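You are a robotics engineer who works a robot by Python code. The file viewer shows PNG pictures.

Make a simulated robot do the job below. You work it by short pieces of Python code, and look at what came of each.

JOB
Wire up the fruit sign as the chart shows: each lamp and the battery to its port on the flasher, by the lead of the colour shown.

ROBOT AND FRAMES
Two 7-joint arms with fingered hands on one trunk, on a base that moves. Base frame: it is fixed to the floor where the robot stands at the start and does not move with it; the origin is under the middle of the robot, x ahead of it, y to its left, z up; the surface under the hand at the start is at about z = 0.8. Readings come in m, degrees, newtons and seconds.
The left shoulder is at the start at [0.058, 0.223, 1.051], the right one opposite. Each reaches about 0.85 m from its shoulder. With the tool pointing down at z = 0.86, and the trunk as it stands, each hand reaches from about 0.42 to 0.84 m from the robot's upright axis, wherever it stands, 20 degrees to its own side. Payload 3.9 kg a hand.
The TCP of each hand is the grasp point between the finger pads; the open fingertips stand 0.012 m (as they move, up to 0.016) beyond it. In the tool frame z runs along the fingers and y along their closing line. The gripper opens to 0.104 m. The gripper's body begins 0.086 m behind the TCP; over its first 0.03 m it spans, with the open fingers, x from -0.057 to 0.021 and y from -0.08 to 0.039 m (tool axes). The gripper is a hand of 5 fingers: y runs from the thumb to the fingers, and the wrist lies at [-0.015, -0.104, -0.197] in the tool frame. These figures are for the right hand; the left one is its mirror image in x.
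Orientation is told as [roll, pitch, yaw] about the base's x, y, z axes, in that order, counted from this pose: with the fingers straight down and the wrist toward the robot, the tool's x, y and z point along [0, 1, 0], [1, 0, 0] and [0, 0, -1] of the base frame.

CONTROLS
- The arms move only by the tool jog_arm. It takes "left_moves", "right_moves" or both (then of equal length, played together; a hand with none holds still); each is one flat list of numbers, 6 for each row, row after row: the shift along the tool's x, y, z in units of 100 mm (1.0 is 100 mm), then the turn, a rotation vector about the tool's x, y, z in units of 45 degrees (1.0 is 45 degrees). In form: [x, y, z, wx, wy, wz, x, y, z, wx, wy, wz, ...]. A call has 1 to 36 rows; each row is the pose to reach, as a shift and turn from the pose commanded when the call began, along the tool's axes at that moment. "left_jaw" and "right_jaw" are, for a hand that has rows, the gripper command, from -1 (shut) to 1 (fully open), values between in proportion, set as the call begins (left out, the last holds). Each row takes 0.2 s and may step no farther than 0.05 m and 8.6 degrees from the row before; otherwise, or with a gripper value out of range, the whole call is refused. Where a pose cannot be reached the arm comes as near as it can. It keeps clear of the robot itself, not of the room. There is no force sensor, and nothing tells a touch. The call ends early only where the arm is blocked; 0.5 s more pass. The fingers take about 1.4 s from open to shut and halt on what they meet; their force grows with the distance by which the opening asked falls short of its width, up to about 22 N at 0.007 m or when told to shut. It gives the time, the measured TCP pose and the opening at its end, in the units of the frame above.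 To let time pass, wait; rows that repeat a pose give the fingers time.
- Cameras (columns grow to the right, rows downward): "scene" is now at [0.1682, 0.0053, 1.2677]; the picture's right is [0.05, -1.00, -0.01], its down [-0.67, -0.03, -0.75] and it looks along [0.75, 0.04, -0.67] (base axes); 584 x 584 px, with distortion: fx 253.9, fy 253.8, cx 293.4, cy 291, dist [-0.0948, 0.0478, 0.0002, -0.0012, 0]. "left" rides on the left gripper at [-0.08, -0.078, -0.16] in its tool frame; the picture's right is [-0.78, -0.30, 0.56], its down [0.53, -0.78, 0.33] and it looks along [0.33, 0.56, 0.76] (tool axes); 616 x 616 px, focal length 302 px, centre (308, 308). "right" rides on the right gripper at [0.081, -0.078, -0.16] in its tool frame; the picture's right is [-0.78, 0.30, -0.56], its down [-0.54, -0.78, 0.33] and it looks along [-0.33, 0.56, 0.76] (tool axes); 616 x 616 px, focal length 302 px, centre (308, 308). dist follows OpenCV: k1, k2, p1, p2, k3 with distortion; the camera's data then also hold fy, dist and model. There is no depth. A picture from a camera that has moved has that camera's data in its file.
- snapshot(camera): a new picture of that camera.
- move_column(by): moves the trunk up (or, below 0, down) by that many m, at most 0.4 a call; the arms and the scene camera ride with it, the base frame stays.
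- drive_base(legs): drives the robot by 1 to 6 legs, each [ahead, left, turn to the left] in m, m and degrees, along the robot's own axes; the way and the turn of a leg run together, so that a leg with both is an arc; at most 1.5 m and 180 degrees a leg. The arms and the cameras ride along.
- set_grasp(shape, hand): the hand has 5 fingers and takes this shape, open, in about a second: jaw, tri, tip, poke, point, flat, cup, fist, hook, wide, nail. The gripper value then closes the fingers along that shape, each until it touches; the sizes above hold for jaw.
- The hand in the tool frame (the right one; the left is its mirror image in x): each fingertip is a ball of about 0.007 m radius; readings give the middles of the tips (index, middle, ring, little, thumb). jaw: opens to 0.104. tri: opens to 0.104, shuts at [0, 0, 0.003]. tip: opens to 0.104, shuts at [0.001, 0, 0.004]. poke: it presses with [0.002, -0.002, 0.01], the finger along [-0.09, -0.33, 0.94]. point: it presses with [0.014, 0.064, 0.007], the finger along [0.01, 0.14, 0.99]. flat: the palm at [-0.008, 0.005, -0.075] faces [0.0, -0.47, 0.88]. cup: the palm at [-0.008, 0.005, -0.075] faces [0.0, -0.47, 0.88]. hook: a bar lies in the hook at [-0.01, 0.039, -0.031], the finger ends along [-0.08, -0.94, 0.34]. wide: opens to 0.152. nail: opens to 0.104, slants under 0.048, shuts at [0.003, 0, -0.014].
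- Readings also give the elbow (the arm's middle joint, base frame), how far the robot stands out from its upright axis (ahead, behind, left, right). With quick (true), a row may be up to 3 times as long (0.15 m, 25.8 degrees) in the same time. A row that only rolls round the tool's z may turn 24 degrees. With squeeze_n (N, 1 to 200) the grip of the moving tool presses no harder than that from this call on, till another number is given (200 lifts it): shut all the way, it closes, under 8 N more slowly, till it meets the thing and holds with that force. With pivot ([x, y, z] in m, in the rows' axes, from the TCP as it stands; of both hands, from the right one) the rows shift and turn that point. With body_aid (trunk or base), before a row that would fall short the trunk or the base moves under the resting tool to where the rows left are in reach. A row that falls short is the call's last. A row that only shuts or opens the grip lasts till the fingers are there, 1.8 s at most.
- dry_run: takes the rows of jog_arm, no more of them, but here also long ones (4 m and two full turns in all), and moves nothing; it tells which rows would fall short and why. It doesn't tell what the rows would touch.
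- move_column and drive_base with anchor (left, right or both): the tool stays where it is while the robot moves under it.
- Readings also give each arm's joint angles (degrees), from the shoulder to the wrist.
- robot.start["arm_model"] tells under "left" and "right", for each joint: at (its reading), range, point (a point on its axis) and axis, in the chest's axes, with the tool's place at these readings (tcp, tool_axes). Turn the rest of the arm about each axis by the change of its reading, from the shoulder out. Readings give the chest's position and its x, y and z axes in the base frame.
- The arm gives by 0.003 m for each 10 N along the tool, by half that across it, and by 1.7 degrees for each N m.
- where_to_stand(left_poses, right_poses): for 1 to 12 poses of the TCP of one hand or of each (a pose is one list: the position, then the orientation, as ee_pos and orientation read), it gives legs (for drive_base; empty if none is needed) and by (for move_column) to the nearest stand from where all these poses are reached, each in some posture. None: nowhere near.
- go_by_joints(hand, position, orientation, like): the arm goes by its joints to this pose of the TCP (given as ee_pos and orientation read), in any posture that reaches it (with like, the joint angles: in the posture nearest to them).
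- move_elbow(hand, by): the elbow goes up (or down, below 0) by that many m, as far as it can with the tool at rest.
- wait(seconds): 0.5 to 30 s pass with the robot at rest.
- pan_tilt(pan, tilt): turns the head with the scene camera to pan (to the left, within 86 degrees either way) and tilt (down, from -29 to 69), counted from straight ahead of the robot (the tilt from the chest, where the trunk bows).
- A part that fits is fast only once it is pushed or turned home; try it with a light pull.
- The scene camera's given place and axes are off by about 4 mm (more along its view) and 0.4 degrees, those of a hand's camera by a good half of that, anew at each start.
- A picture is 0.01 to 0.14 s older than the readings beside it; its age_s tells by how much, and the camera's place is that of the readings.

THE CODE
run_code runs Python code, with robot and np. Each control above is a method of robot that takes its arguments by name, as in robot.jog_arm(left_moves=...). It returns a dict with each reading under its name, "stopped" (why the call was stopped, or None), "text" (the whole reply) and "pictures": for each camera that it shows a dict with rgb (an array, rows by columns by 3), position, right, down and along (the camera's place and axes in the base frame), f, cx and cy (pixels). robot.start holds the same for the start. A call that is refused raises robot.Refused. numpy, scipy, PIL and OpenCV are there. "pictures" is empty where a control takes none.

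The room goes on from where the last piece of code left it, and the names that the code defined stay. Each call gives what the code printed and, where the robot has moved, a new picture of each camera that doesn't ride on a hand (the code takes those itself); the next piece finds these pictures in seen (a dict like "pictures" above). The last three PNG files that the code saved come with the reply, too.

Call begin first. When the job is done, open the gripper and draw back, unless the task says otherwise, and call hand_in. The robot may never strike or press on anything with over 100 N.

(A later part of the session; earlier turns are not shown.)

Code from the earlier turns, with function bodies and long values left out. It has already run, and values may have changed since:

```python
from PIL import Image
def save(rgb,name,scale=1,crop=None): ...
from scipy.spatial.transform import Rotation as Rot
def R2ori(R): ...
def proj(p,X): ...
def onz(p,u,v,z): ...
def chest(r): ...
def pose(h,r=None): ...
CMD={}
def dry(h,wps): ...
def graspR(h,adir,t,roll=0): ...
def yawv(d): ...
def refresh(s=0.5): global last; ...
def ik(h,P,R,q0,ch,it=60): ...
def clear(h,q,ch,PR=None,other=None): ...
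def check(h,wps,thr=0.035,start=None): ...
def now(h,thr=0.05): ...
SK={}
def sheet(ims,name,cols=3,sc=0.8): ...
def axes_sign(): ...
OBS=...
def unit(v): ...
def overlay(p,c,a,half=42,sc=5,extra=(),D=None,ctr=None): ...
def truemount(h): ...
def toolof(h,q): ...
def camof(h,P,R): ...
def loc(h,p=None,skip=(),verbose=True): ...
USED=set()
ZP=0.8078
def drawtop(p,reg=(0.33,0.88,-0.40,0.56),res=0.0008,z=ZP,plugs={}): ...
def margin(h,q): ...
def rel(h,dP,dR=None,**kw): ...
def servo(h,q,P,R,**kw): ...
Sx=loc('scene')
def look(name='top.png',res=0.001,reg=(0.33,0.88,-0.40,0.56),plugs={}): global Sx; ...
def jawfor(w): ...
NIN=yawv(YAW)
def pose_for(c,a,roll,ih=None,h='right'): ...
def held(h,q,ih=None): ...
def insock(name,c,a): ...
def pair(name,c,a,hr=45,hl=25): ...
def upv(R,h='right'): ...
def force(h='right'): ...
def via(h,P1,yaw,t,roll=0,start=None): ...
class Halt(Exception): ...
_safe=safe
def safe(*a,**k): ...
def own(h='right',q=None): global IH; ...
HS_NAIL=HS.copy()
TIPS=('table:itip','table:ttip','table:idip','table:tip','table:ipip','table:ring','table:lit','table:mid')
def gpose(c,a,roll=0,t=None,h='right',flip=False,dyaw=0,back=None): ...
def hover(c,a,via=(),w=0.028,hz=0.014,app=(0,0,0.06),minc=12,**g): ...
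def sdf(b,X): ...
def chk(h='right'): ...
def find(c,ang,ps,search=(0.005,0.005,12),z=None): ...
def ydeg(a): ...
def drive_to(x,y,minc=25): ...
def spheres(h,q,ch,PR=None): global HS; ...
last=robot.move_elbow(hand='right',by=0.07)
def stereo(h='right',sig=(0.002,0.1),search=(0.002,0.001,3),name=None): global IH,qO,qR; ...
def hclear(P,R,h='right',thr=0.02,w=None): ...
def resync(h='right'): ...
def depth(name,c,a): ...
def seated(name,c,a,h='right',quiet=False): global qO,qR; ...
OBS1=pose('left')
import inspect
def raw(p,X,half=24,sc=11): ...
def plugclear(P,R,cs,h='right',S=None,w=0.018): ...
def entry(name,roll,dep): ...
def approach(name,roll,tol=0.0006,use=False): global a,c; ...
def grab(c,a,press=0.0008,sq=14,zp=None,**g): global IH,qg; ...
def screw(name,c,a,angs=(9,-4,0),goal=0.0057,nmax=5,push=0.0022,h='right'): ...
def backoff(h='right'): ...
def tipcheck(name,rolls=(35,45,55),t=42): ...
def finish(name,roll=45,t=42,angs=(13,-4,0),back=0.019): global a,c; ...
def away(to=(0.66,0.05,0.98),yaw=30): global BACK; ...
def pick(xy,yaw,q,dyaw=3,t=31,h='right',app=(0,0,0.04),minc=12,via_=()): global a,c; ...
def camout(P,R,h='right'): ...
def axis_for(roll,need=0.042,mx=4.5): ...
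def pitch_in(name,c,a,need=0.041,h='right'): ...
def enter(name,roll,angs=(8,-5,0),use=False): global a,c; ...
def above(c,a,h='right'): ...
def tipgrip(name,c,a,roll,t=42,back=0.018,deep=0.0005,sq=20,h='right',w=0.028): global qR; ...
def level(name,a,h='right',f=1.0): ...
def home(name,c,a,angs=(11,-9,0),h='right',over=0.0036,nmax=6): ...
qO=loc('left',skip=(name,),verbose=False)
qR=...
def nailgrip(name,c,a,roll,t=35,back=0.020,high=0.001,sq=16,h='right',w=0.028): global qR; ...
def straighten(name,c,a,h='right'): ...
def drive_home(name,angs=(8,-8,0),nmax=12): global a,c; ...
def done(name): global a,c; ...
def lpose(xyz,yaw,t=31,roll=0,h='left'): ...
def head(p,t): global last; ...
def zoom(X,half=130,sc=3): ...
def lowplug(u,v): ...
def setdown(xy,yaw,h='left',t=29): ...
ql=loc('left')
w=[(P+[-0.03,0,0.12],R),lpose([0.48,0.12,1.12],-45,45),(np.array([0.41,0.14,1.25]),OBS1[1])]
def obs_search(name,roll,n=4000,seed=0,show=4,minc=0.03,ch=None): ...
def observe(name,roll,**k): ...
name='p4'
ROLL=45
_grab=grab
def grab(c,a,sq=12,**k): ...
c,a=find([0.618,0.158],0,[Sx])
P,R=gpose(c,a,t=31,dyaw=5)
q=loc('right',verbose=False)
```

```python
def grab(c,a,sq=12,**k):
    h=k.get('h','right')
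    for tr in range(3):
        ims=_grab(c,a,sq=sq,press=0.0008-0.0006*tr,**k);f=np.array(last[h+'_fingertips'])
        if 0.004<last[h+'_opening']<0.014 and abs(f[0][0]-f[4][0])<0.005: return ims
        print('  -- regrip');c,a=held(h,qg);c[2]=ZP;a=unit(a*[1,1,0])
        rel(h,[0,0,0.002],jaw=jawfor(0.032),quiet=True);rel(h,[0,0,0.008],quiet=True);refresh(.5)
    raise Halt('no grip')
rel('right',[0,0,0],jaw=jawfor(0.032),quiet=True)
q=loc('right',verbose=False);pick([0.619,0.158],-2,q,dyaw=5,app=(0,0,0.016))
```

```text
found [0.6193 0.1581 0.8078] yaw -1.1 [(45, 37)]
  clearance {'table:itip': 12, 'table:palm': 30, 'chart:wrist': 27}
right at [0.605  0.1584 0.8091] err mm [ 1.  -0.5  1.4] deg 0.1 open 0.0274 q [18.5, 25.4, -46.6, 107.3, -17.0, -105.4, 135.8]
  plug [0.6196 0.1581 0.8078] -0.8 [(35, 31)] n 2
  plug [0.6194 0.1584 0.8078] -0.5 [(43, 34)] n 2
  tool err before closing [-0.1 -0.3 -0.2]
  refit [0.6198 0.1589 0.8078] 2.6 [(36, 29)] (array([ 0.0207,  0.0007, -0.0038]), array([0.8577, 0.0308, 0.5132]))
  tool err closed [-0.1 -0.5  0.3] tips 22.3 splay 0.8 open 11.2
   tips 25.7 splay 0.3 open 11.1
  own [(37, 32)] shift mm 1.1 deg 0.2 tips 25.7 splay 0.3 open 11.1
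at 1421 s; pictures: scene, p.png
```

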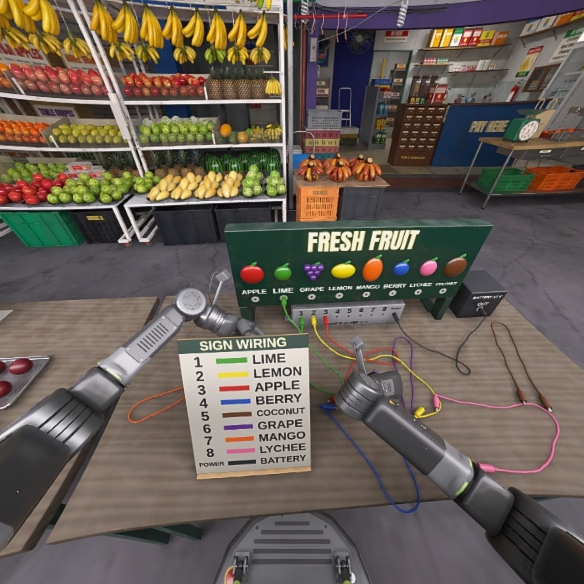

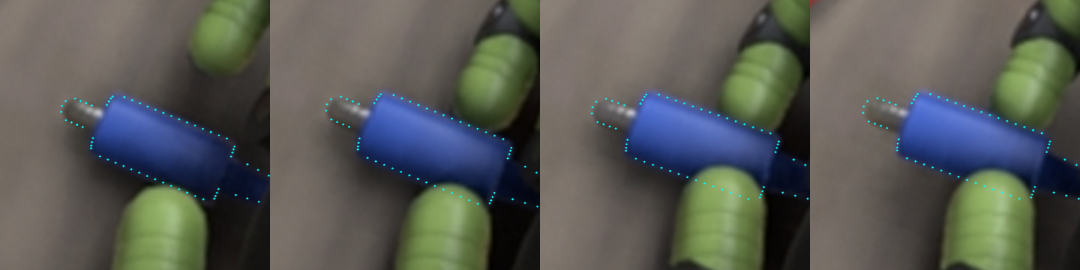

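```python
def enter(name,roll,angs=(8,-8,0),use=False,need=0.045):
    global c,a
    ok=approach(name,roll,use=use);ims=pair(name,c,a,40,22)
    if not ok: sheet(ims,'a.png',2,0.8);raise Halt('not aligned')
    gap=-depth(name,c,a)
    resync();rel('right',NIN*(gap+0.003),step=0.002,quiet=True);refresh(.5)
    c,a=stereo(search=None,name=name);print(insock(name,c,a),force())
    sheet(ims+pair(name,c,a,40,22),'b.png',4,0.5)
    if depth(name,c,a)<0.0013: raise Halt('pin not in')
    pitch_in(name,c,a,need=need);c,a=seated(name,c,a)
    drive_home(name,angs);print(hclear(*toolof('right',qR)))
def present(name,roll,vias=(),so=0.035):
    global c,a
    safe('right',list(vias)+[pose_for(SK[name]-NIN*so+[0,0,0.002],NIN,roll)],step=0.015,astep=5,fresh=False,allow=TIPS)
    own();c,a=stereo();print(insock(name,c,a));sheet(pair(name,c,a,70,35),'b.png',2,0.5)
name='p4';ROLL=40
present(name,ROLL,[pose_for([0.63,0.16,0.865],NIN,20),pose_for([0.71,0.19,0.875],NIN,ROLL)])
enter(name,ROLL);done(name)
```

```text
clearance {'table:idip': 16, 'in_p3:ttip': 22}
right at [0.7537 0.2479 0.8386] err mm [0.5 0.9 1.3] deg 0.1 open 0.0101 q [33.9, 12.9, -27.2, 82.0, 16.2, -83.0, 128.6]
  own [(36, 35)] shift mm 0.6 deg 0.6 tips 25.0 splay 0.9 open 10.1
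  stereo [(36, 36), (38, 37)] (8, 6) moved [ 0.1  0.2 -0.8] deg 0.5 t 31.2 [ 0.0206 -0.0002 -0.0022] tips 25.0 splay 0.9 open 10.1
tip: gap 24.6 right -1.7 up 2.3 mm; axis right -0.8 up -0.2 deg
  stereo [(36, 36), (38, 34)] (7, 5) moved [0.1 0.2 0. ] deg 0.3 t 31.5 [ 0.0207 -0.0003 -0.0021] tips 25.0 splay 0.9 open 10.1
   tip: gap 6.9 right -0.0 up -1.2 mm; axis right -0.2 up -0.1 deg
  stereo [(36, 36), (38, 37)] (6, 5) moved [-0.3 -0.2  0.6] deg 0.8 t 30.7 [ 0.0207 -0.0006 -0.0028] tips 25.6 splay -0.4 open 10.8
   tip: gap 5.0 right 0.2 up 0.3 mm; axis right 0.3 up 0.5 deg
  stereo [(37, 35), (38, 38)] (6, 5) moved [ 0.  0. -0.] deg 0.4 t 31.1 [ 0.0207 -0.0006 -0.0027] tips 25.6 splay -0.4 open 10.8
   tip: gap 2.3 right -0.3 up 0.2 mm; axis right 0.2 up 0.2 deg
  stereo [(36, 34), (38, 37)] (6, 5) moved [-0.4 -0.2 -0.5] deg 1.1 t 30.3 [ 0.0202 -0.0001 -0.0027] tips 23.9 splay -0.3 open 10.1
tip: gap -2.3 right 0.2 up 0.3 mm; axis right 0.2 up 1.2 deg cmd-actual mm: fwd 0.3 up -0.6 side 0.1 | N fwd 1 up -2 side 0
   pitch_in: shift 0.2, +2.8 deg
   depth 2.8 axis r 0.6 u 2.3 [(35, 34), (37, 37)] grip back 21.2 above 1.8 tips 23.7 splay -0.7 open 9.6 cmd-actual mm: fwd 0.1 up 0.1 side -0.3 
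   depth 4.0 axis r -1.3 u 2.4 [(34, 33), (38, 35)] grip back 20.2 above 2.2 tips 21.9 splay 1.8 open 9.1 cmd-actual mm: fwd 0.8 up -0.6 side -0.7 
   depth 5.3 axis r -1.1 u 4.6 [(35, 30), (38, 38)] grip back 20.3 above 2.1 tips 22.7 splay 3.6 open 9.7 cmd-actual mm: fwd 0.9 up 0.1 side -1.2 
   depth 6.1 axis r -1.7 u 3.1 [(33, 30), (38, 37)] grip back 20.1 above 2.0 tips 22.7 splay 3.6 open 9.8 cmd-actual mm: fwd 1.9 up 0.5 side -0.9 
   depth 6.9 axis r -1.6 u 3.1 [(33, 31), (38, 38)] grip back 19.7 above 2.0 tips 22.7 splay 3.6 open 9.8 cmd-actual mm: fwd 1.9 up 0.3 side -0.7 
   depth 8.3 axis r -2.9 u 2.6 [(33, 31), (37, 37)] grip back 19.4 above 2.0 tips 22.7 splay 3.6 open 9.8 cmd-actual mm: fwd 1.2 up -0.3 side -0.9 
   depth 9.5 axis r -3.0 u 2.8 [(33, 33), (37, 36)] grip back 19.2 above 2.2 tips 22.7 splay 3.6 open 9.8 cmd-actual mm: fwd 1.6 up -0.2 side -0.8 
   depth 10.3 axis r -1.4 u 1.4 [(32, 27), (37, 33)] grip back 18.5 above 2.8 tips 24.1 splay 3.0 open 9.7 cmd-actual mm: fwd 1.8 up -0.6 side -0.3 
   depth 10.4 axis r -0.3 u 0.8 [(31, 31), (37, 36)] grip back 17.1 above 2.3 tips 24.0 splay 3.6 open 9.8 cmd-actual mm: fwd 1.5 up -0.5 side 0.0 
{'lamps:cam': 12, 'flasher:itip': 8, 'flasher:ttip': 10, 'in_p3:tip': 15, 'in_p3:ttip': 17}
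   depth 10.4 axis r 0.3 u 0.9 [(28, 28), (50, 49)] grip back 17.1 above 17.7 tips 40.4 splay -0.4 open 26.1 cmd-actual mm: fwd -0.9 up 0.1 side 0.6
at 1463 s; pictures: scene, b.png, a.png
```

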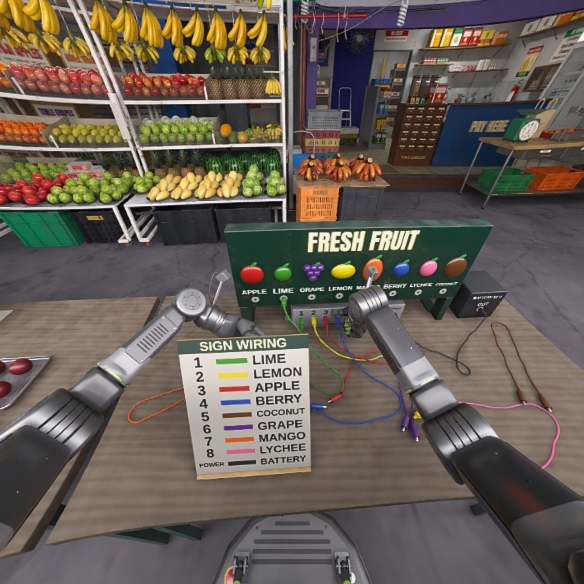

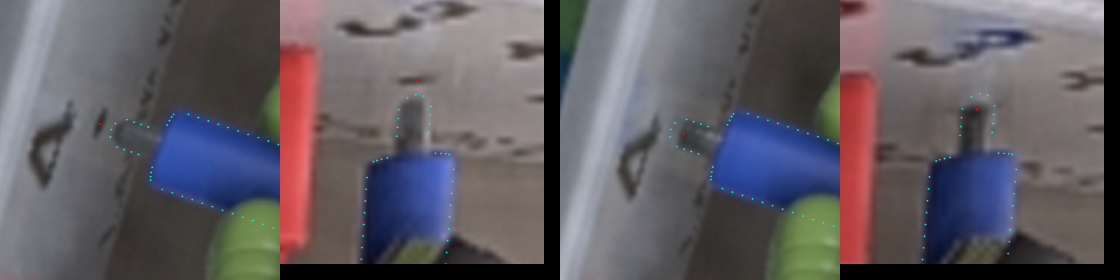

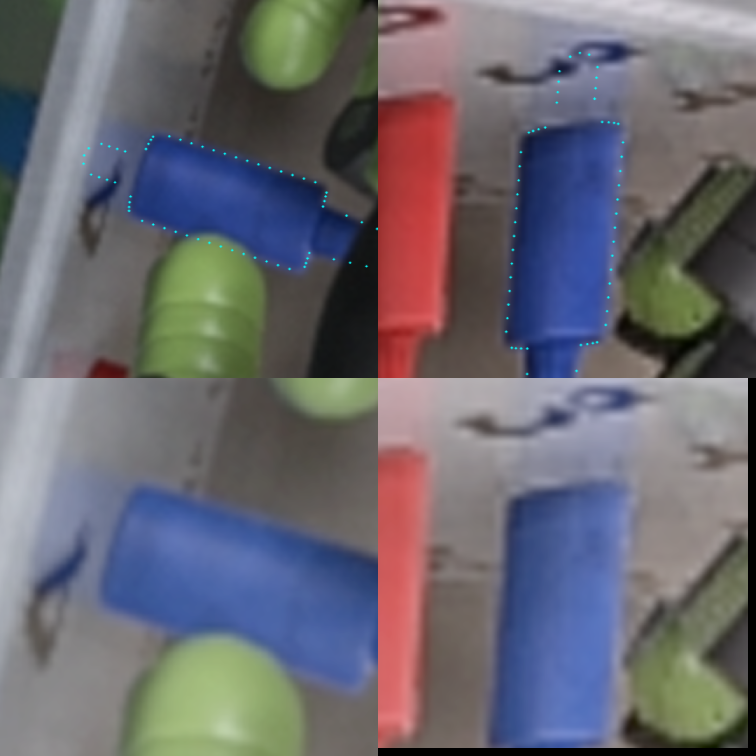

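```python
def away(to=(0.66,0.05,0.98),yaw=30):
    P,R=CMD['right'];U=upv(R);n,r,u=axes_sign()
    P1=P+U*0.02-NIN*0.012;P2=P1+U*0.02-NIN*0.025+r*0.02+[0,0,0.02]
    safe('right',[(P1,R),(P2,R)]+via('right',to,yaw,31,0,start=(P2,R)),fresh=False,step=0.02,minc=5,jaw=jawfor(0.028))
def parkL(z=1.24):
    P,R=pose('left');by=last['robot x, y, heading']
    if P[2]<z-0.03: safe('left',[(np.array([P[0],P[1]+0.015,min(P[2]+0.12,z)]),R),(np.array([by[0]+0.44,max(P[1]+0.03,by[1]+0.15),z]),OBS1[1])],minc=20)
away((0.62,0.05,1.0),70);parkL()
drive_to(0.13,0.02);look(res=0.0008,reg=(0.33,0.88,-0.42,0.40))
```

```text
clearance {'sign:tip': 19, 'sign:cam': 27, 'lamps:cam': 16, 'flasher:itip': 14, 'in_p4:itip': 20}
right at [0.6178 0.0492 0.9991] err mm [-2.2 -0.8 -0.9] deg 0.7 open 0.0279 q [6.0, 69.9, -3.9, 119.0, 59.9, -55.2, 62.8]
left at [0.6022 0.5333 1.2443] err mm [1.6 1.6 4.3] deg 0.4 open 0.0161 q [75.8, 43.1, -36.0, 86.3, 113.1, -100.9, 88.3]
base [0.1317, 0.0224, 0.1] None {} {}
at 1473 s; pictures: scene, top.png
```

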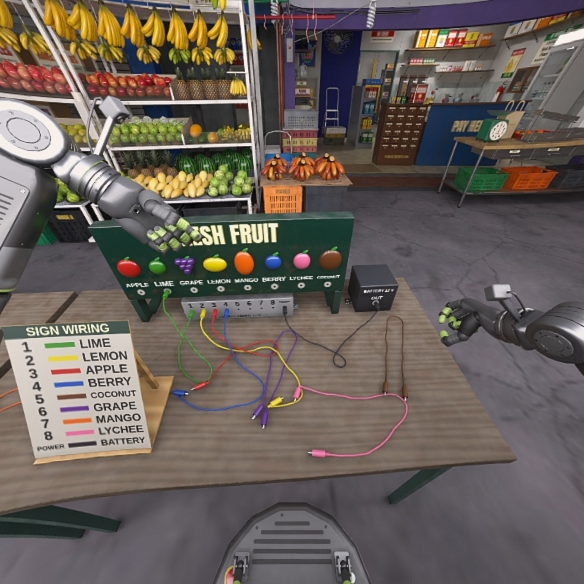

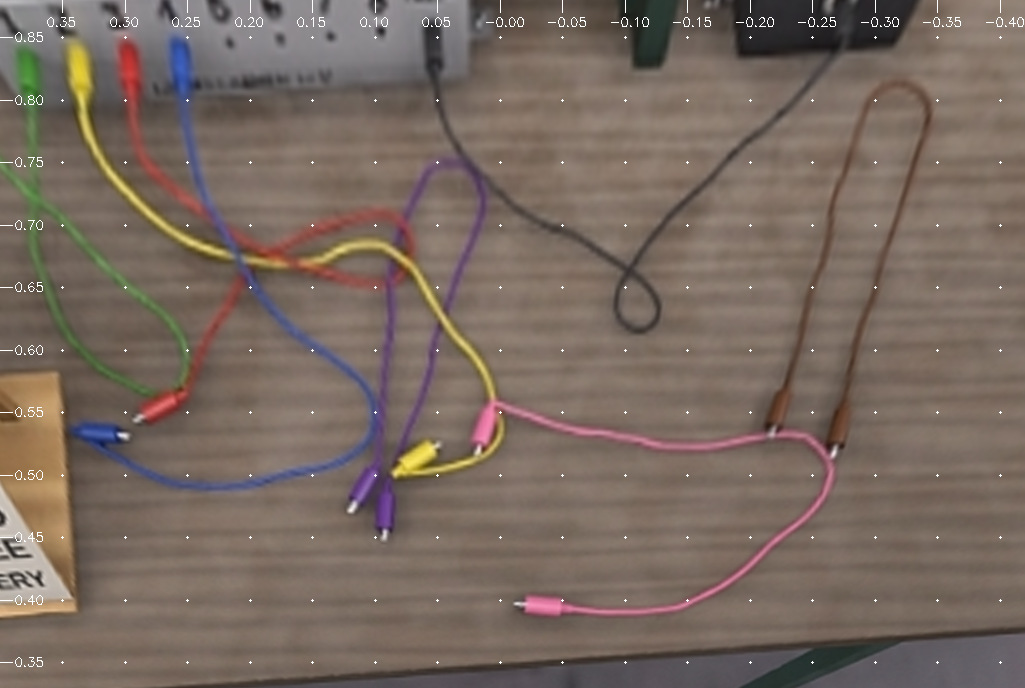

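```python
c1,a1=find([0.54,-0.219],165,[Sx]);c2,a2=find([0.523,-0.269],168,[Sx])
for dy in (-10,0,10,15):
    P,R=gpose(c2,a2,t=31,dyaw=dy);w=via('right',P+[0,0,0.08],ydeg(a2)%360+dy,31,0)+[(P,R)]
    print(dy,plugclear(P,R,[(c1,a1)]),check('right',w),dry('right',w)[:100])
```

```text
found [ 0.5377 -0.2176  0.8078] yaw 161.7 [(50, 48)]
found [ 0.5225 -0.2669  0.8078] yaw 166.4 [(49, 39)]
-10 [('idip', np.float64(-2.4))] ({'table:itip': -2, 'table:palm': 16}, np.float64(0.0), array([ 35.,  41., -33.,  60.,  96., -90., -58.])) every row is in reach
right fingertips at the last pose, as now bent (base frame): [[0.55, -0.251, 0
0 [('idip', np.float64(-3.0))] ({'table:itip': -2, 'table:palm': 16}, np.float64(0.0), array([ 40.,  38., -36.,  54.,  94., -97., -66.])) every row is in reach
right fingertips at the last pose, as now bent (base frame): [[0.547, -0.25, 0
10 [('idip', np.float64(-2.4))] ({'table:itip': -2, 'table:palm': 16}, np.float64(0.0), array([  45.,   34.,  -40.,   48.,   91., -102.,  -74.])) every row is in reach
right fingertips at the last pose, as now bent (base frame): [[0.543, -0.25, 0
15 [('idip', np.float64(-1.7))] ({'table:itip': -2, 'table:palm': 16}, np.float64(0.0), array([  47.,   33.,  -42.,   45.,   90., -105.,  -78.])) every row is in reach
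right fingertips at the last pose, as now bent (base frame): [[0.542, -0.25, 0
at 1473 s; pictures: scene
```

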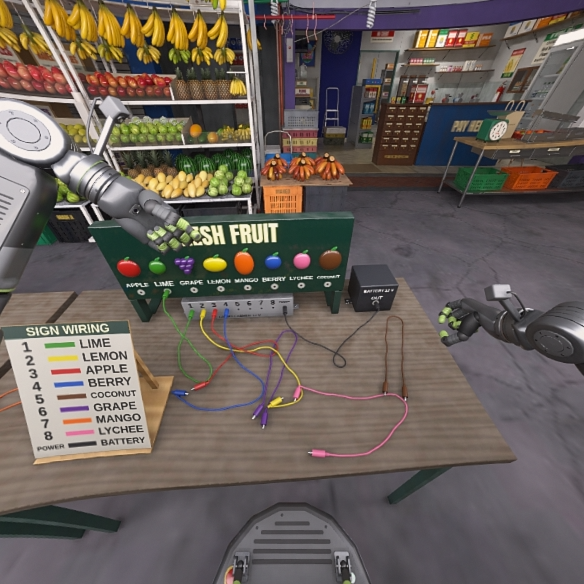

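```python
P,R=gpose(c2,a2,t=31,dyaw=3)
safe('right',via('right',P+[0,0,0.06],169,31,0),step=0.025)
q=loc('right',verbose=False);pick(c2[:2],166,q,dyaw=3,app=(0,0,0.03))
```

```text
right at [ 0.5386 -0.2697  0.8514] err mm [ 1.3  1.1 -2.3] deg 0.3 open 0.0279 q [41.2, 40.8, -33.9, 62.9, 96.0, -102.3, -59.4]
found [ 0.5267 -0.2637  0.8078] yaw 156.6 [(26, 17)]
  clearance {'table:itip': 12, 'table:palm': 30}
right at [ 0.5399 -0.27    0.8091] err mm [-0.7  0.1  1.4] deg 0.0 open 0.0279 q [35.7, 40.7, -31.6, 61.3, 95.1, -93.8, -57.9]
  plug [ 0.5274 -0.2624  0.8078] 148.8 [(19, 15)] n 4
  plug [ 0.5282 -0.262   0.8078] 151.0 [(25, 16)] n 4
  tool err before closing [-1.4 -1.7  1.2]
  refit [ 0.5242 -0.2651  0.8078] 158.5 [(35, 34)] (array([ 0.0216, -0.0031, -0.0031]), array([ 0.855 , -0.0773,  0.5128]))
  tool err closed [-0.6 -0.1  0.4] tips 24.3 splay -0.5 open 8.5
   tips 24.1 splay 0.7 open 8.4
  own [(32, 31)] shift mm 0.5 deg 0.7 tips 24.1 splay 0.7 open 8.4
at 1484 s; pictures: scene, p.png
```

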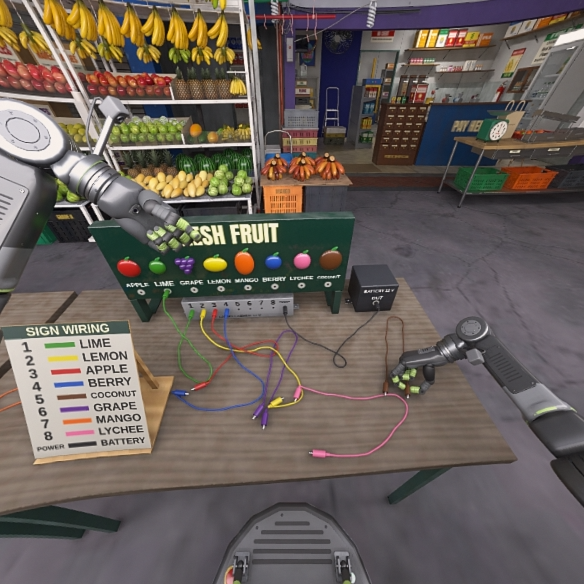

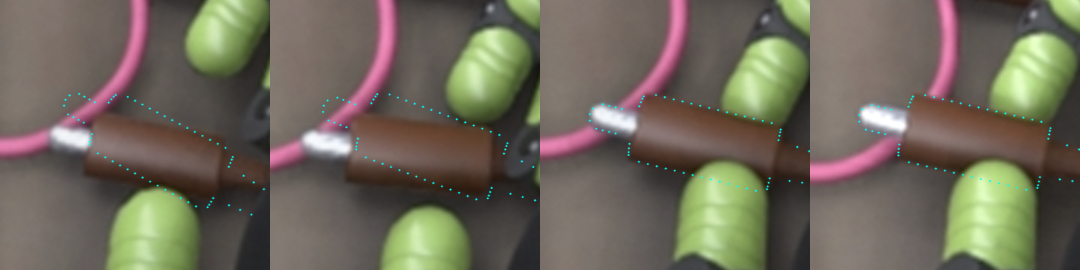

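```python
name='coconut';ROLL=50
safe('right',[pose_for([0.53,-0.265,0.87],yawv(155),15),pose_for([0.57,-0.25,0.91],yawv(115),35),pose_for([0.63,-0.22,0.93],yawv(70),ROLL),pose_for([0.68,-0.19,0.94],yawv(35),ROLL),pose_for([0.70,-0.17,0.94],NIN,ROLL)],step=0.015,astep=5,fresh=False,allow=TIPS);chk()
drive_to(0.17,0.06);chk()
observe(name,ROLL)
present(name,ROLL);look()
```

```text
clearance {'table:itip': 27}
right at [ 0.6813 -0.1625  0.9316] err mm [-1.1 -0.2  2. ] deg 0.3 open 0.0084 q [40.4, 34.0, -33.3, 98.8, 45.0, -91.5, 146.2]
   tips 24.1 splay 0.7 open 8.4
base [0.1712, 0.0652, 0.1] None {} {}
   tips 24.1 splay 0.7 open 8.4
Traceback (most recent call last):
  File "code205", line 4, in <module>
    observe(name,ROLL)
    ~~~~~~~^^^^^^^^^^^
  File "code199", line 40, in observe
    raise Halt('no observer pose')
Halt: no observer pose
at 1494 s; pictures: scene
```

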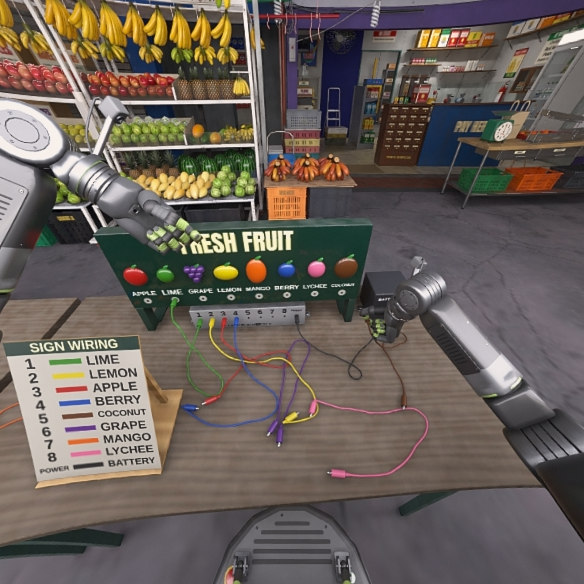

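```python
src=inspect.getsource(obs_search)
src=src.replace("for s,Po,Ro,sa,los,uv in cand[:250]:","why={}\n    for s,Po,Ro,sa,los,uv in cand[:60]+cand[60::max(1,len(cand)//300)]:")
src=src.replace("if e>1e-3 or margin('left',q_)<8: continue","if e>1e-3 or margin('left',q_)<8: why['reach']=why.get('reach',0)+1;continue")
src=src.replace("        cl=min(v[0] for v in clear('left',q_,ch,(Po,Ro),W).values())\n        if cl<minc: continue","        kk,vv=min(clear('left',q_,ch,(Po,Ro),W).items(),key=lambda x:x[1][0]);cl=vv[0]\n        if cl<minc: why[kk[0]+vv[1]]=why.get(kk[0]+vv[1],0)+1;continue")
src=src.replace("    return out","    print('  cands',len(cand),why);return out").replace("np.radians(12)","np.radians(16)").replace("n=4000","n=6000")
exec(src)
o=obs_search(name,ROLL)
```

```text
obs 0.263 [ 0.605 -0.075  0.997] [-95.  47.  -7.] stereo 73 los 150 clear 34 [351.  78.]
  obs 0.296 [0.701 0.081 0.999] [-31.  26.  17.] stereo 61 los 155 clear 38 [483. 223.]
  obs 0.320 [0.591 0.076 1.012] [-32.  53.  29.] stereo 68 los 153 clear 34 [552.  91.]
  obs 0.322 [0.629 0.046 1.029] [-30.  40.  24.] stereo 56 los 156 clear 36 [460. 143.]
  cands 921 {'reach': 35, 'chartfore': 130}
at 1494 s; pictures: none, as the robot has not moved
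```

```python
def goobs(o):
    for Po,Ro in o:
        P,R=pose('left');top_=np.array([Po[0],Po[1]+0.02,max(Po[2],min(P[2],1.22))])
        w=[(top_,Ro),(Po,Ro)] if top_[2]-Po[2]>0.03 else [(Po,Ro)]
        if _safe('left',w,minc=22,quiet=True): print(now('left'));return
    raise Halt('no observer pose')
def observe(name,roll,**k): goobs(obs_search(name,roll,show=6,**k))
goobs(o[1:]+o[:1])
present(name,ROLL);save(qO['rgb'],'l.png',1.1)
```

```text
clearance {'chart:fore': 24}
{'sign:ipip': 49, 'lamps:ipip': 43, 'lamps:palm': 49, 'chart:fore': 25, 'strut:fore': 48}
right at [ 0.7763 -0.0787  0.9276] err mm [ 0.8 -2.1 -0. ] deg 0.1 open 0.0084 q [48.5, 23.5, -37.3, 83.6, 40.5, -89.0, 143.8]
  own [(35, 34)] shift mm 0.1 deg 0.3 tips 24.1 splay 0.7 open 8.4
  stereo [(36, 36), (28, 27)] (3, 7) moved [ 0.3 -0.7  1.7] deg 6.9 t 24.7 [ 0.0223 -0.0045 -0.0042] tips 24.1 splay 0.7 open 8.4
tip: gap 24.9 right 2.4 up 5.5 mm; axis right 3.2 up 6.3 deg
at 1499 s; pictures: scene, b.png, l.png
```

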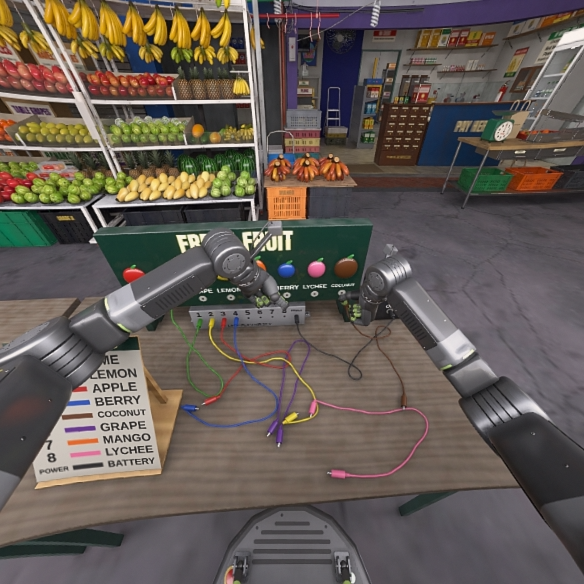

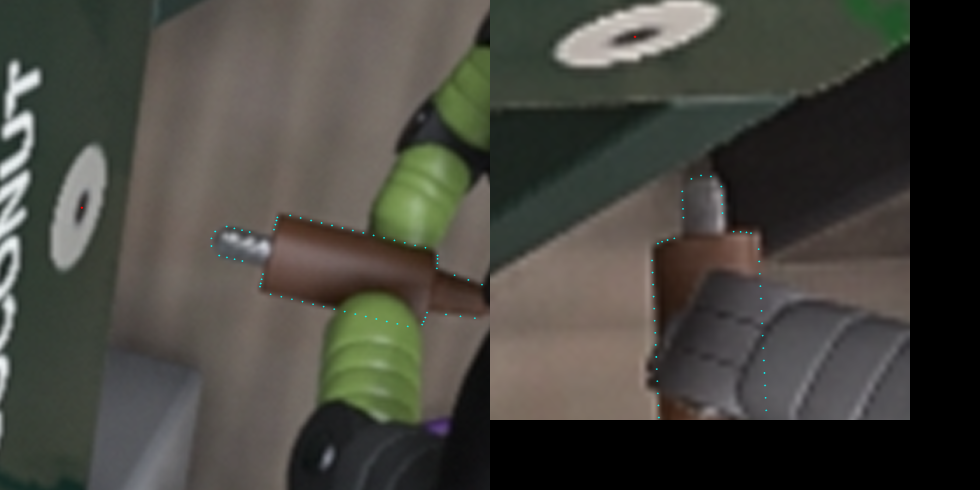

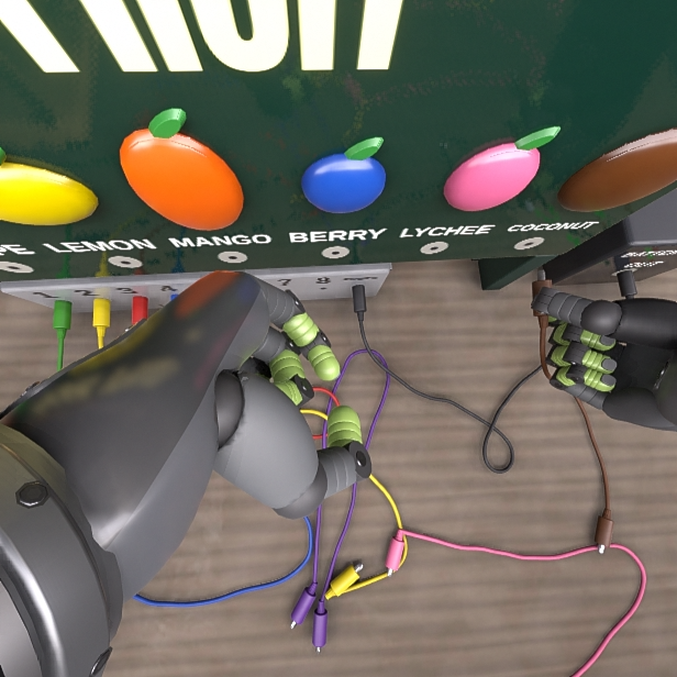

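```python
def guard(name,roll):
    hc=hclear(*entry(name,roll,0.003));print('  entry clearance',hc)
    if any(v<6 for k,v in hc.items() if k.endswith('cam')) or any(v<2 for k,v in hc.items()): raise Halt('entry too tight')
ROLL=55;guard(name,ROLL)
enter(name,ROLL,need=0.042);done(name)
```

```text
entry clearance {'sign:tip': 18, 'lamps:tmcp': 18}
  stereo [(37, 37), (32, 28)] (2, 7) moved [ 0.1 -0.3  0.4] deg 1.0 t 23.7 [ 0.0226 -0.0047 -0.0046] tips 24.1 splay 0.7 open 8.4
   tip: gap 8.5 right 0.1 up 0.7 mm; axis right 4.3 up 3.9 deg
  stereo [(36, 33), (17, 12)] (0, 6) moved [-0.1 -0.6  0.9] deg 0.7 t 24.4 [ 0.0229 -0.0051 -0.0056] tips 24.1 splay 0.7 open 8.4
   tip: gap 2.1 right 0.5 up 0.2 mm; axis right 4.1 up 3.1 deg
  stereo [(37, 37), (30, 26)] (0, 6) moved [ 0.1  0.6 -2. ] deg 1.6 t 25.1 [ 0.0223 -0.0038 -0.004 ] tips 24.1 splay 0.7 open 8.5
tip: gap -1.1 right 0.6 up 0.2 mm; axis right 4.4 up 1.6 deg cmd-actual mm: fwd 2.1 up -2.0 side 1.3 | N fwd 9 up -5 side 9
Traceback (most recent call last):
  File "code208", line 5, in <module>
    enter(name,ROLL,need=0.042);done(name)
    ~~~~~^^^^^^^^^^^^^^^^^^^^^^
  File "code201", line 9, in enter
    if depth(name,c,a)<0.0013: raise Halt('pin not in')
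                               ^^^^^^^^^^^^^^^^^^^^^^^^
Halt: pin not in
at 1504 s; pictures: scene, b.png
```

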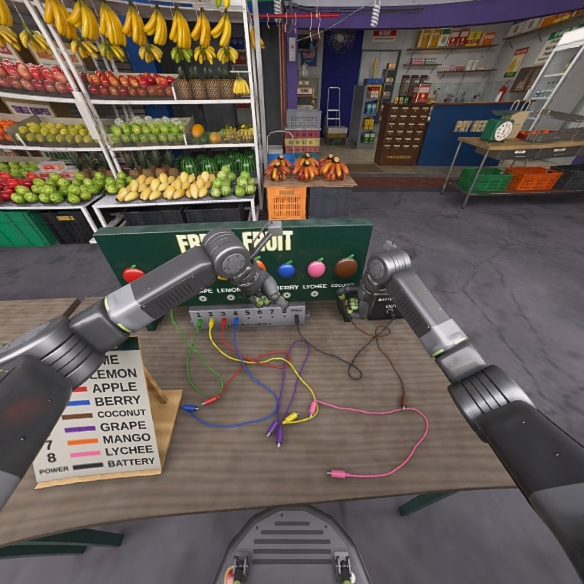

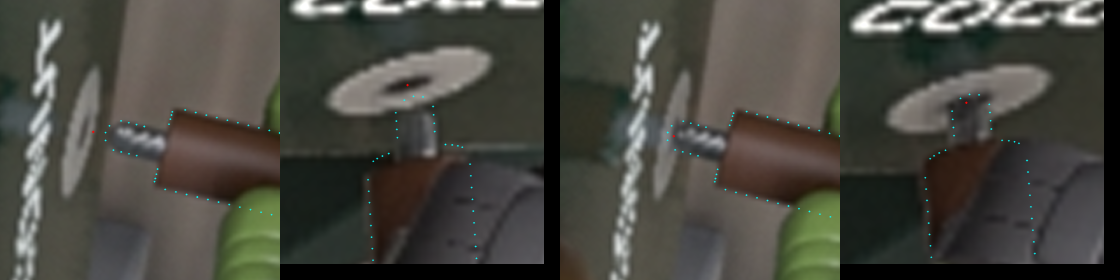

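```python
rel('right',NIN*0.0015,step=0.001,quiet=True);refresh(.5)
c,a=seated(name,c,a)
sheet(pair(name,c,a,40,22)+[raw(qR,SK[name]-NIN*.008,40,7),raw(qO,SK[name]-NIN*.008,22,12)],'a.png',2,0.8)
```

```text
depth 1.9 axis r 3.1 u 1.6 [(35, 35), (31, 26)] grip back 21.0 above 1.6 tips 24.1 splay 0.7 open 8.5 cmd-actual mm: fwd 2.4 up -1.7 side 1.0
at 1505 s; pictures: scene, a.png
```

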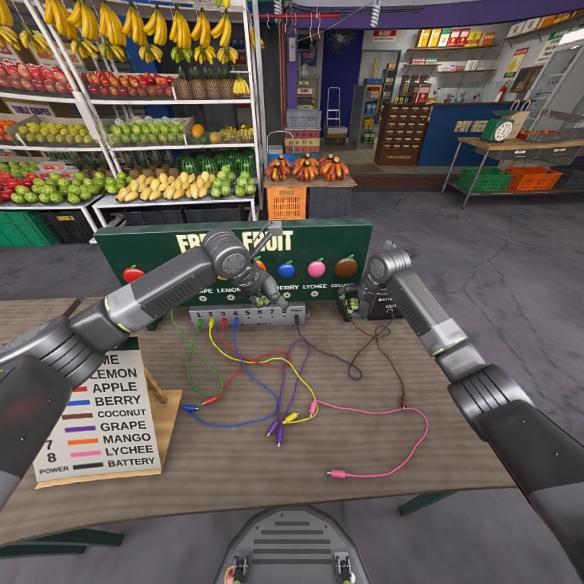

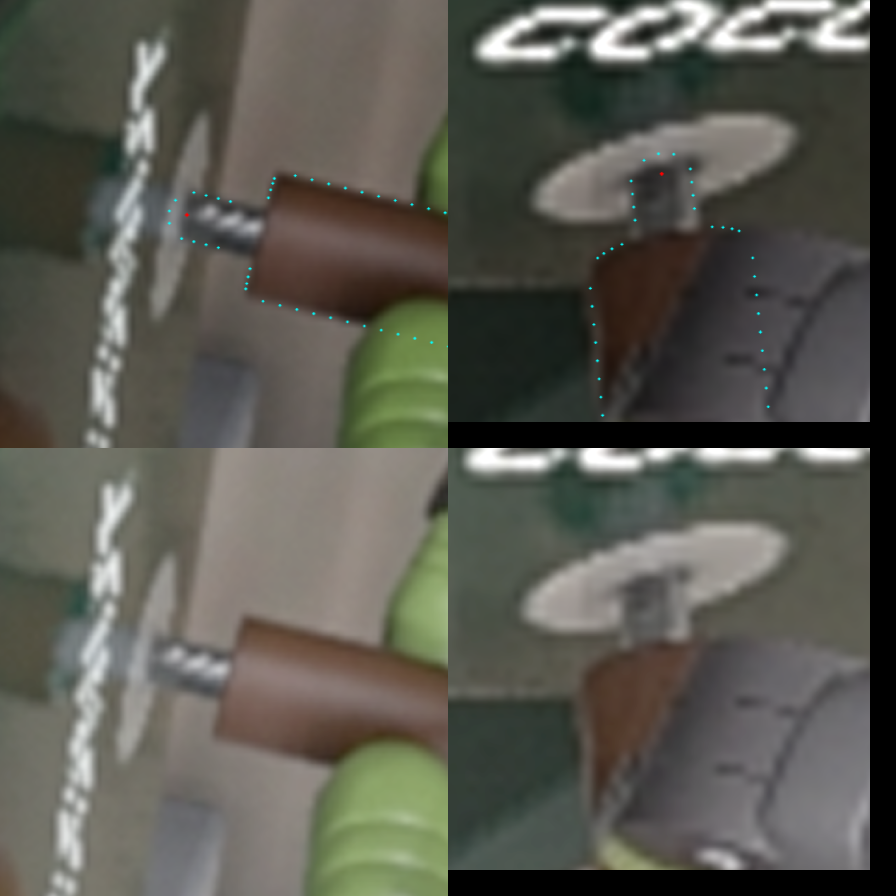

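```python
resync();CMD['right']=(CMD['right'][0]+NIN*0.0005,CMD['right'][1])
pitch_in(name,c,a,need=0.040);c,a=seated(name,c,a)
drive_home(name);print(hclear(*toolof('right',qR)));done(name)
```

```text
pitch_in: shift 1.8, +5.0 deg
   depth 2.4 axis r 2.2 u 0.6 [(35, 35), (30, 24)] grip back 20.6 above 2.0 tips 23.1 splay 0.9 open 7.8 cmd-actual mm: fwd 0.0 up 0.5 side 0.1 
   depth 3.8 axis r 3.5 u 1.8 [(35, 35), (29, 24)] grip back 20.8 above 2.9 tips 23.5 splay 1.7 open 7.2 cmd-actual mm: fwd 1.2 up -0.1 side -0.1 
   depth 5.4 axis r 0.7 u 0.1 [(34, 32), (31, 25)] grip back 20.3 above 1.3 tips 23.3 splay 3.1 open 6.8 cmd-actual mm: fwd 0.4 up 1.6 side 0.2 
   depth 6.0 axis r -0.5 u -0.4 [(24, 20), (31, 25)] grip back 18.3 above 1.3 tips 23.3 splay 3.1 open 6.9 cmd-actual mm: fwd 0.7 up 1.4 side -0.2 
   depth 7.8 axis r 0.3 u -1.0 [(34, 29), (31, 26)] grip back 19.1 above 1.6 tips 23.3 splay 3.1 open 6.9 cmd-actual mm: fwd 2.1 up 1.0 side 0.5 
   depth 9.7 axis r 0.5 u -0.4 [(34, 27), (31, 26)] grip back 18.9 above 1.8 tips 23.3 splay 3.1 open 6.8 cmd-actual mm: fwd 1.0 up 0.9 side 0.3 
   depth 10.5 axis r 0.5 u -1.5 [(33, 25), (29, 24)] grip back 19.6 above 1.2 tips 23.3 splay 3.1 open 6.8 cmd-actual mm: fwd 2.9 up 1.3 side 0.3 
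   depth 10.6 axis r 0.1 u -0.8 [(35, 27), (31, 29)] grip back 18.0 above 2.2 tips 23.3 splay 3.1 open 6.4 cmd-actual mm: fwd 1.5 up 0.5 side 0.0 
{'sign:tip': 7, 'sign:ttip': 9, 'lamps:tmcp': 10, 'lamps:tip': 15, 'legR:idip': 13, 'legR:itip': 15}
   depth 9.8 axis r 0.6 u 0.4 [(31, 26), (49, 43)] grip back 19.0 above 17.6 tips 40.5 splay 1.1 open 27.0 cmd-actual mm: fwd -0.3 up 1.0 side 1.3
at 1535 s; pictures: scene, a.png
```

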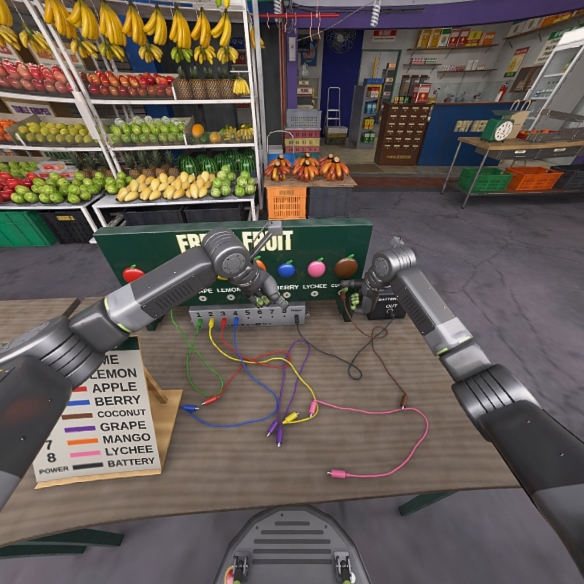

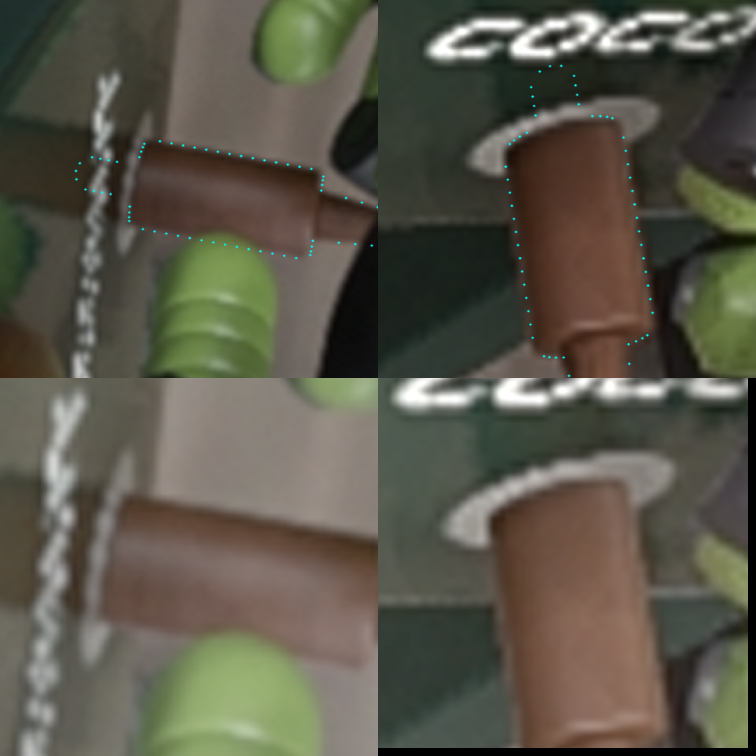

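```python
print(USED)
away((0.64,-0.25,1.02),70);parkL()
look(res=0.0008,reg=(0.33,0.88,-0.42,0.40))
```

```text
{'p9', 'batt', 'p2', 'p4', 'p3', 'lime', 'p1', 'coconut'}
NOT MOVED right {'lamps:tip': 4} 0.0002 [ 28.  76. -27. 119.  61. -54.  71.] every row is in reach
Traceback (most recent call last):
  File "code211", line 2, in <module>
    away((0.64,-0.25,1.02),70);parkL()
    ~~~~^^^^^^^^^^^^^^^^^^^^^^
  File "code202", line 4, in away
    safe('right',[(P1,R),(P2,R)]+via('right',to,yaw,31,0,start=(P2,R)),fresh=False,step=0.02,minc=5,jaw=jawfor(0.028))
    ~~~~^^^^^^^^^^^^^^^^^^^^^^^^^^^^^^^^^^^^^^^^^^^^^^^^^^^^^^^^^^^^^^^^^^^^^^^^^^^^^^^^^^^^^^^^^^^^^^^^^^^^^^^^^^^^^^
  File "code62", line 5, in safe
    if not _safe(*a,**k): raise Halt('move not made or stopped')
                          ^^^^^^^^^^^^^^^^^^^^^^^^^^^^^^^^^^^^^^
Halt: move not made or stopped
at 1535 s; pictures: scene
```

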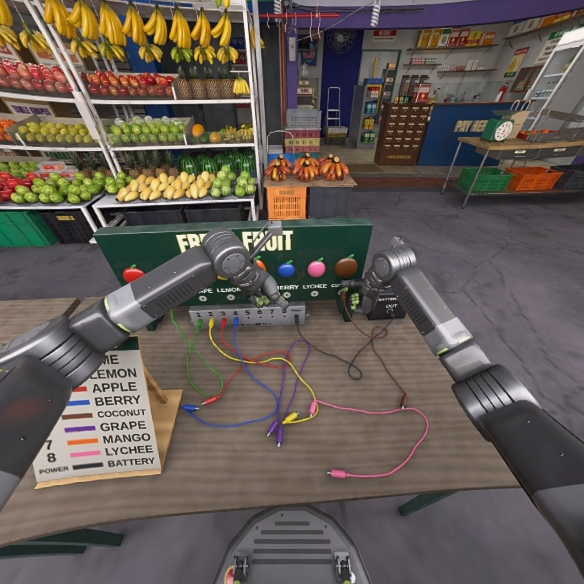

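```python
def away(to=(0.66,0.05,0.98),yaw=30):
    P,R=CMD['right'];U=upv(R);n,r,u=axes_sign()
    P0=P-NIN*0.012+U*0.002;P1=P0+U*0.02-NIN*0.008;P2=P1+U*0.02-NIN*0.02+r*0.02+[0,0,0.02]
    safe('right',[(P0,R),(P1,R),(P2,R)]+via('right',to,yaw,31,0,start=(P2,R)),fresh=False,step=0.02,minc=4,jaw=jawfor(0.028))
away((0.64,-0.25,1.02),70);parkL()
look(res=0.0008,reg=(0.33,0.88,-0.42,0.40))
```

```text
clearance {'sign:tip': 19, 'lamps:tip': 12, 'legR:itip': 24, 'in_coconut:itip': 14}
right at [ 0.6386 -0.2517  1.0195] err mm [-1.4 -1.7 -0.5] deg 0.2 open 0.0284 q [28.0, 76.2, -27.3, 118.8, 60.9, -52.8, 70.8]
left at [0.6124 0.2161 1.2387] err mm [ 1.4  1.2 -1.3] deg 0.2 open 0.0161 q [75.9, 43.6, -36.8, 85.9, 113.3, -100.4, 87.3]
at 1543 s; pictures: scene, top.png
```

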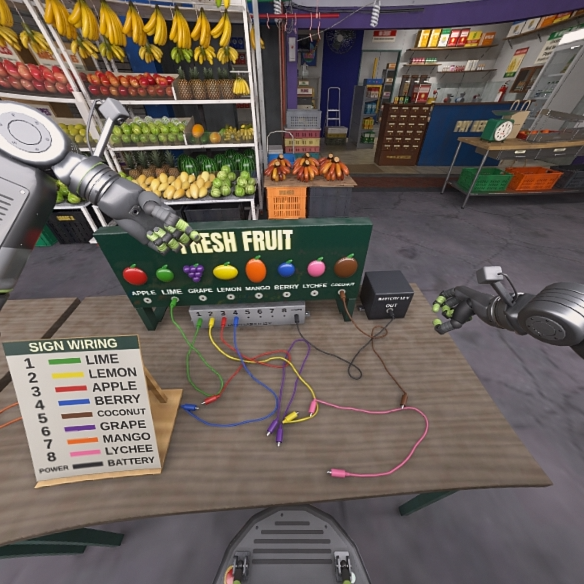

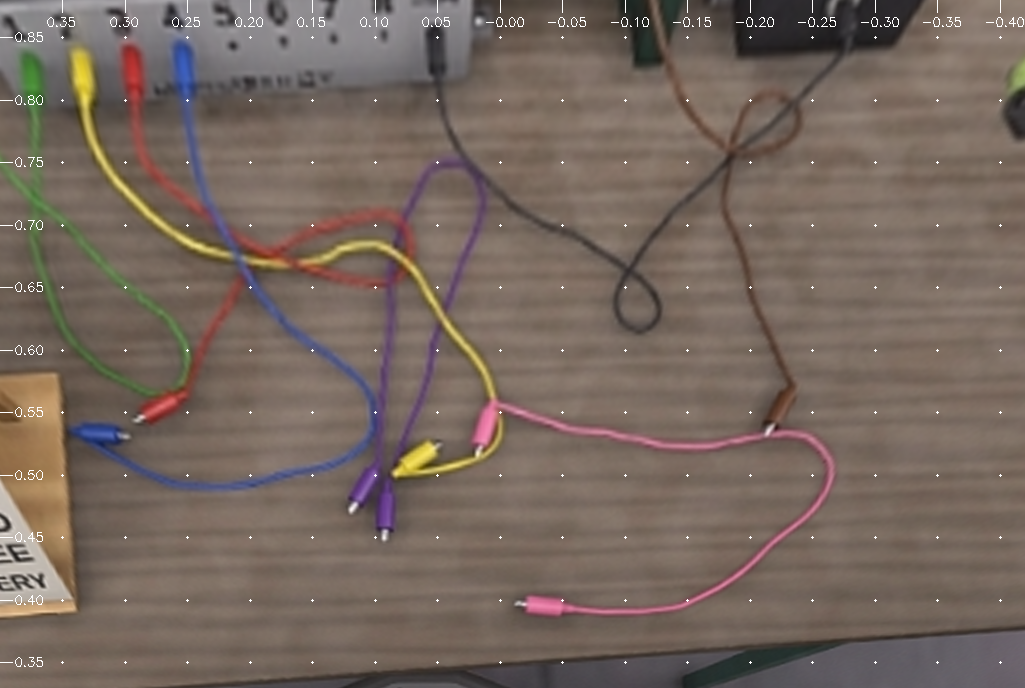

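```python
c2,a2=find([0.541,-0.219],155,[Sx])
P,R=gpose(c2,a2,t=31,dyaw=0)
safe('right',via('right',P+[0,0,0.06],ydeg(a2),31,0),step=0.025)
q=loc('right',verbose=False);Image.fromarray(overlay(q,c2,a2,60,5)).save('b.png')
ql=loc('left',verbose=False);Image.fromarray(raw(ql,np.array([0.77,-0.2,0.81]),45,8)).save('l.png')
```

```text
found [ 0.539  -0.2234  0.8078] yaw 167.1 [(46, 29)]
right at [ 0.5541 -0.2258  0.8524] err mm [ 0.3  1.  -1.3] deg 0.3 open 0.0284 q [39.6, 47.3, -41.1, 71.1, 103.9, -94.7, -55.6]
at 1547 s; pictures: scene, b.png, l.png
```

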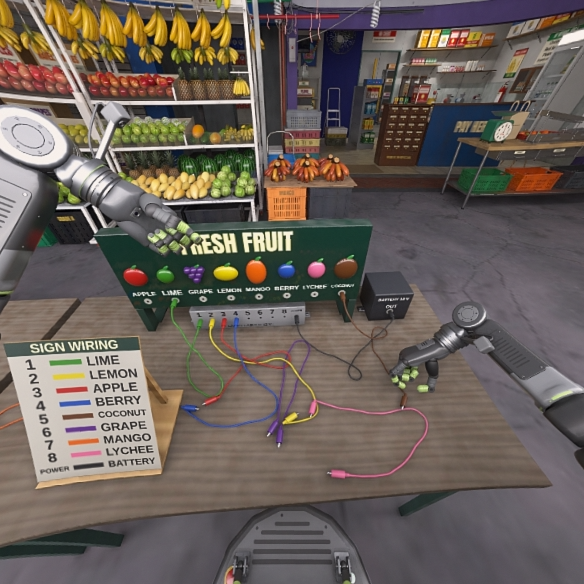

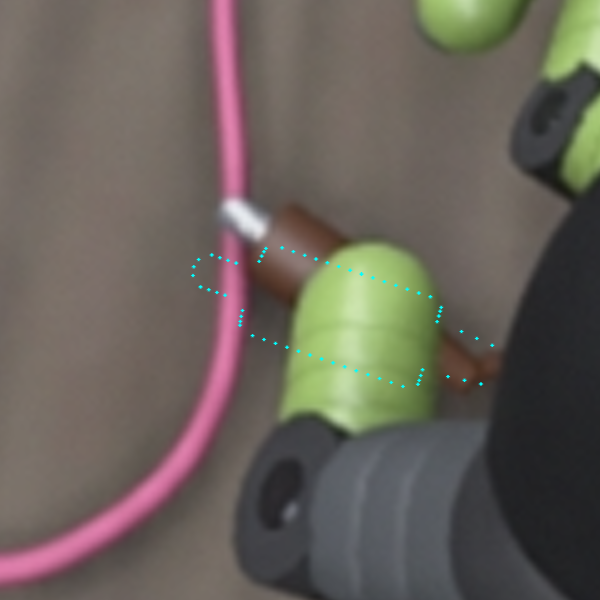

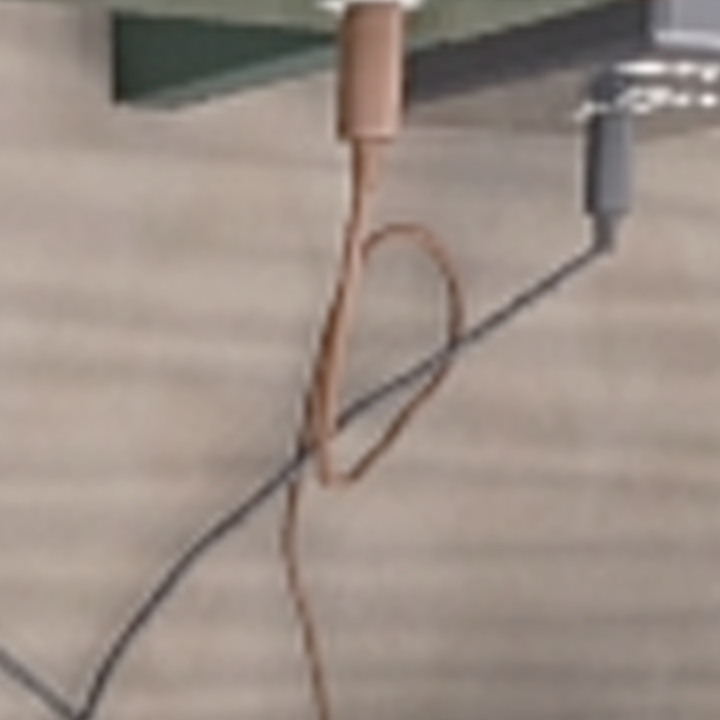

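```python
X1=onz(q,*(np.round(proj(q,c2-a2*0.008))-60+(np.array([272,238])+.5)/5-.5),ZP);X2=onz(q,*(np.round(proj(q,c2-a2*0.008))-60+(np.array([465,372])+.5)/5-.5),ZP);print(X1,X2,ydeg(unit(X1-X2)))
c=X1;a=unit(X1-X2);g=dict(t=31,dyaw=3)
hover(c,a,app=(0,0,0.03),**g)
ims=grab(c,a,**g)
for i in range(2): rel('right',[0,0,0.008],step=0.008,quiet=True)
chk();ims.append(own());sheet(ims,'p.png',4,0.6)
safe('right',[pose_for([0.52,-0.21,0.86],yawv(145),15),pose_for([0.43,-0.15,0.88],yawv(135),35)],step=0.012,astep=5,fresh=False,allow=TIPS);chk()
ql=loc('left',verbose=False);Image.fromarray(raw(ql,np.array([0.70,-0.17,0.81]),80,5)).save('l.png')
```

```text
[ 0.5406 -0.2154  0.8078] [ 0.5718 -0.2331  0.8078] 150.39498283497326
  clearance {'table:itip': 12, 'table:palm': 30}
right at [ 0.5542 -0.2215  0.8079] err mm [0.5 1.7 0.2] deg 0.2 open 0.0284 q [31.5, 49.5, -39.4, 73.0, 105.1, -80.7, -51.2]
  plug [ 0.5405 -0.2152  0.8078] 150.0 [(32, 28)] n 5
  plug [ 0.5399 -0.216   0.8078] 150.3 [(44, 40)] n 4
  tool err before closing [ 0.5 -0.7  1.7]
  refit [ 0.5371 -0.2202  0.8078] 156.2 [(34, 32)] (array([ 0.0204, -0.0032, -0.0029]), array([ 0.8593, -0.0502,  0.5089]))
  tool err closed [-0.1 -0.8  1.2] tips 22.7 splay 1.9 open 7.1
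   tips 22.6 splay 4.2 open 7.0
  own [(34, 32)] shift mm 0.4 deg 0.9 tips 22.6 splay 4.2 open 7.0
  clearance {'table:itip': 22}
right at [ 0.4385 -0.1634  0.8687] err mm [1.1 1.6 0.5] deg 0.3 open 0.007 q [31.1, 60.8, -47.3, 115.4, 84.0, -82.3, 19.5]
   tips 22.6 splay 4.2 open 7.0
at 1558 s; pictures: scene, p.png, l.png
```

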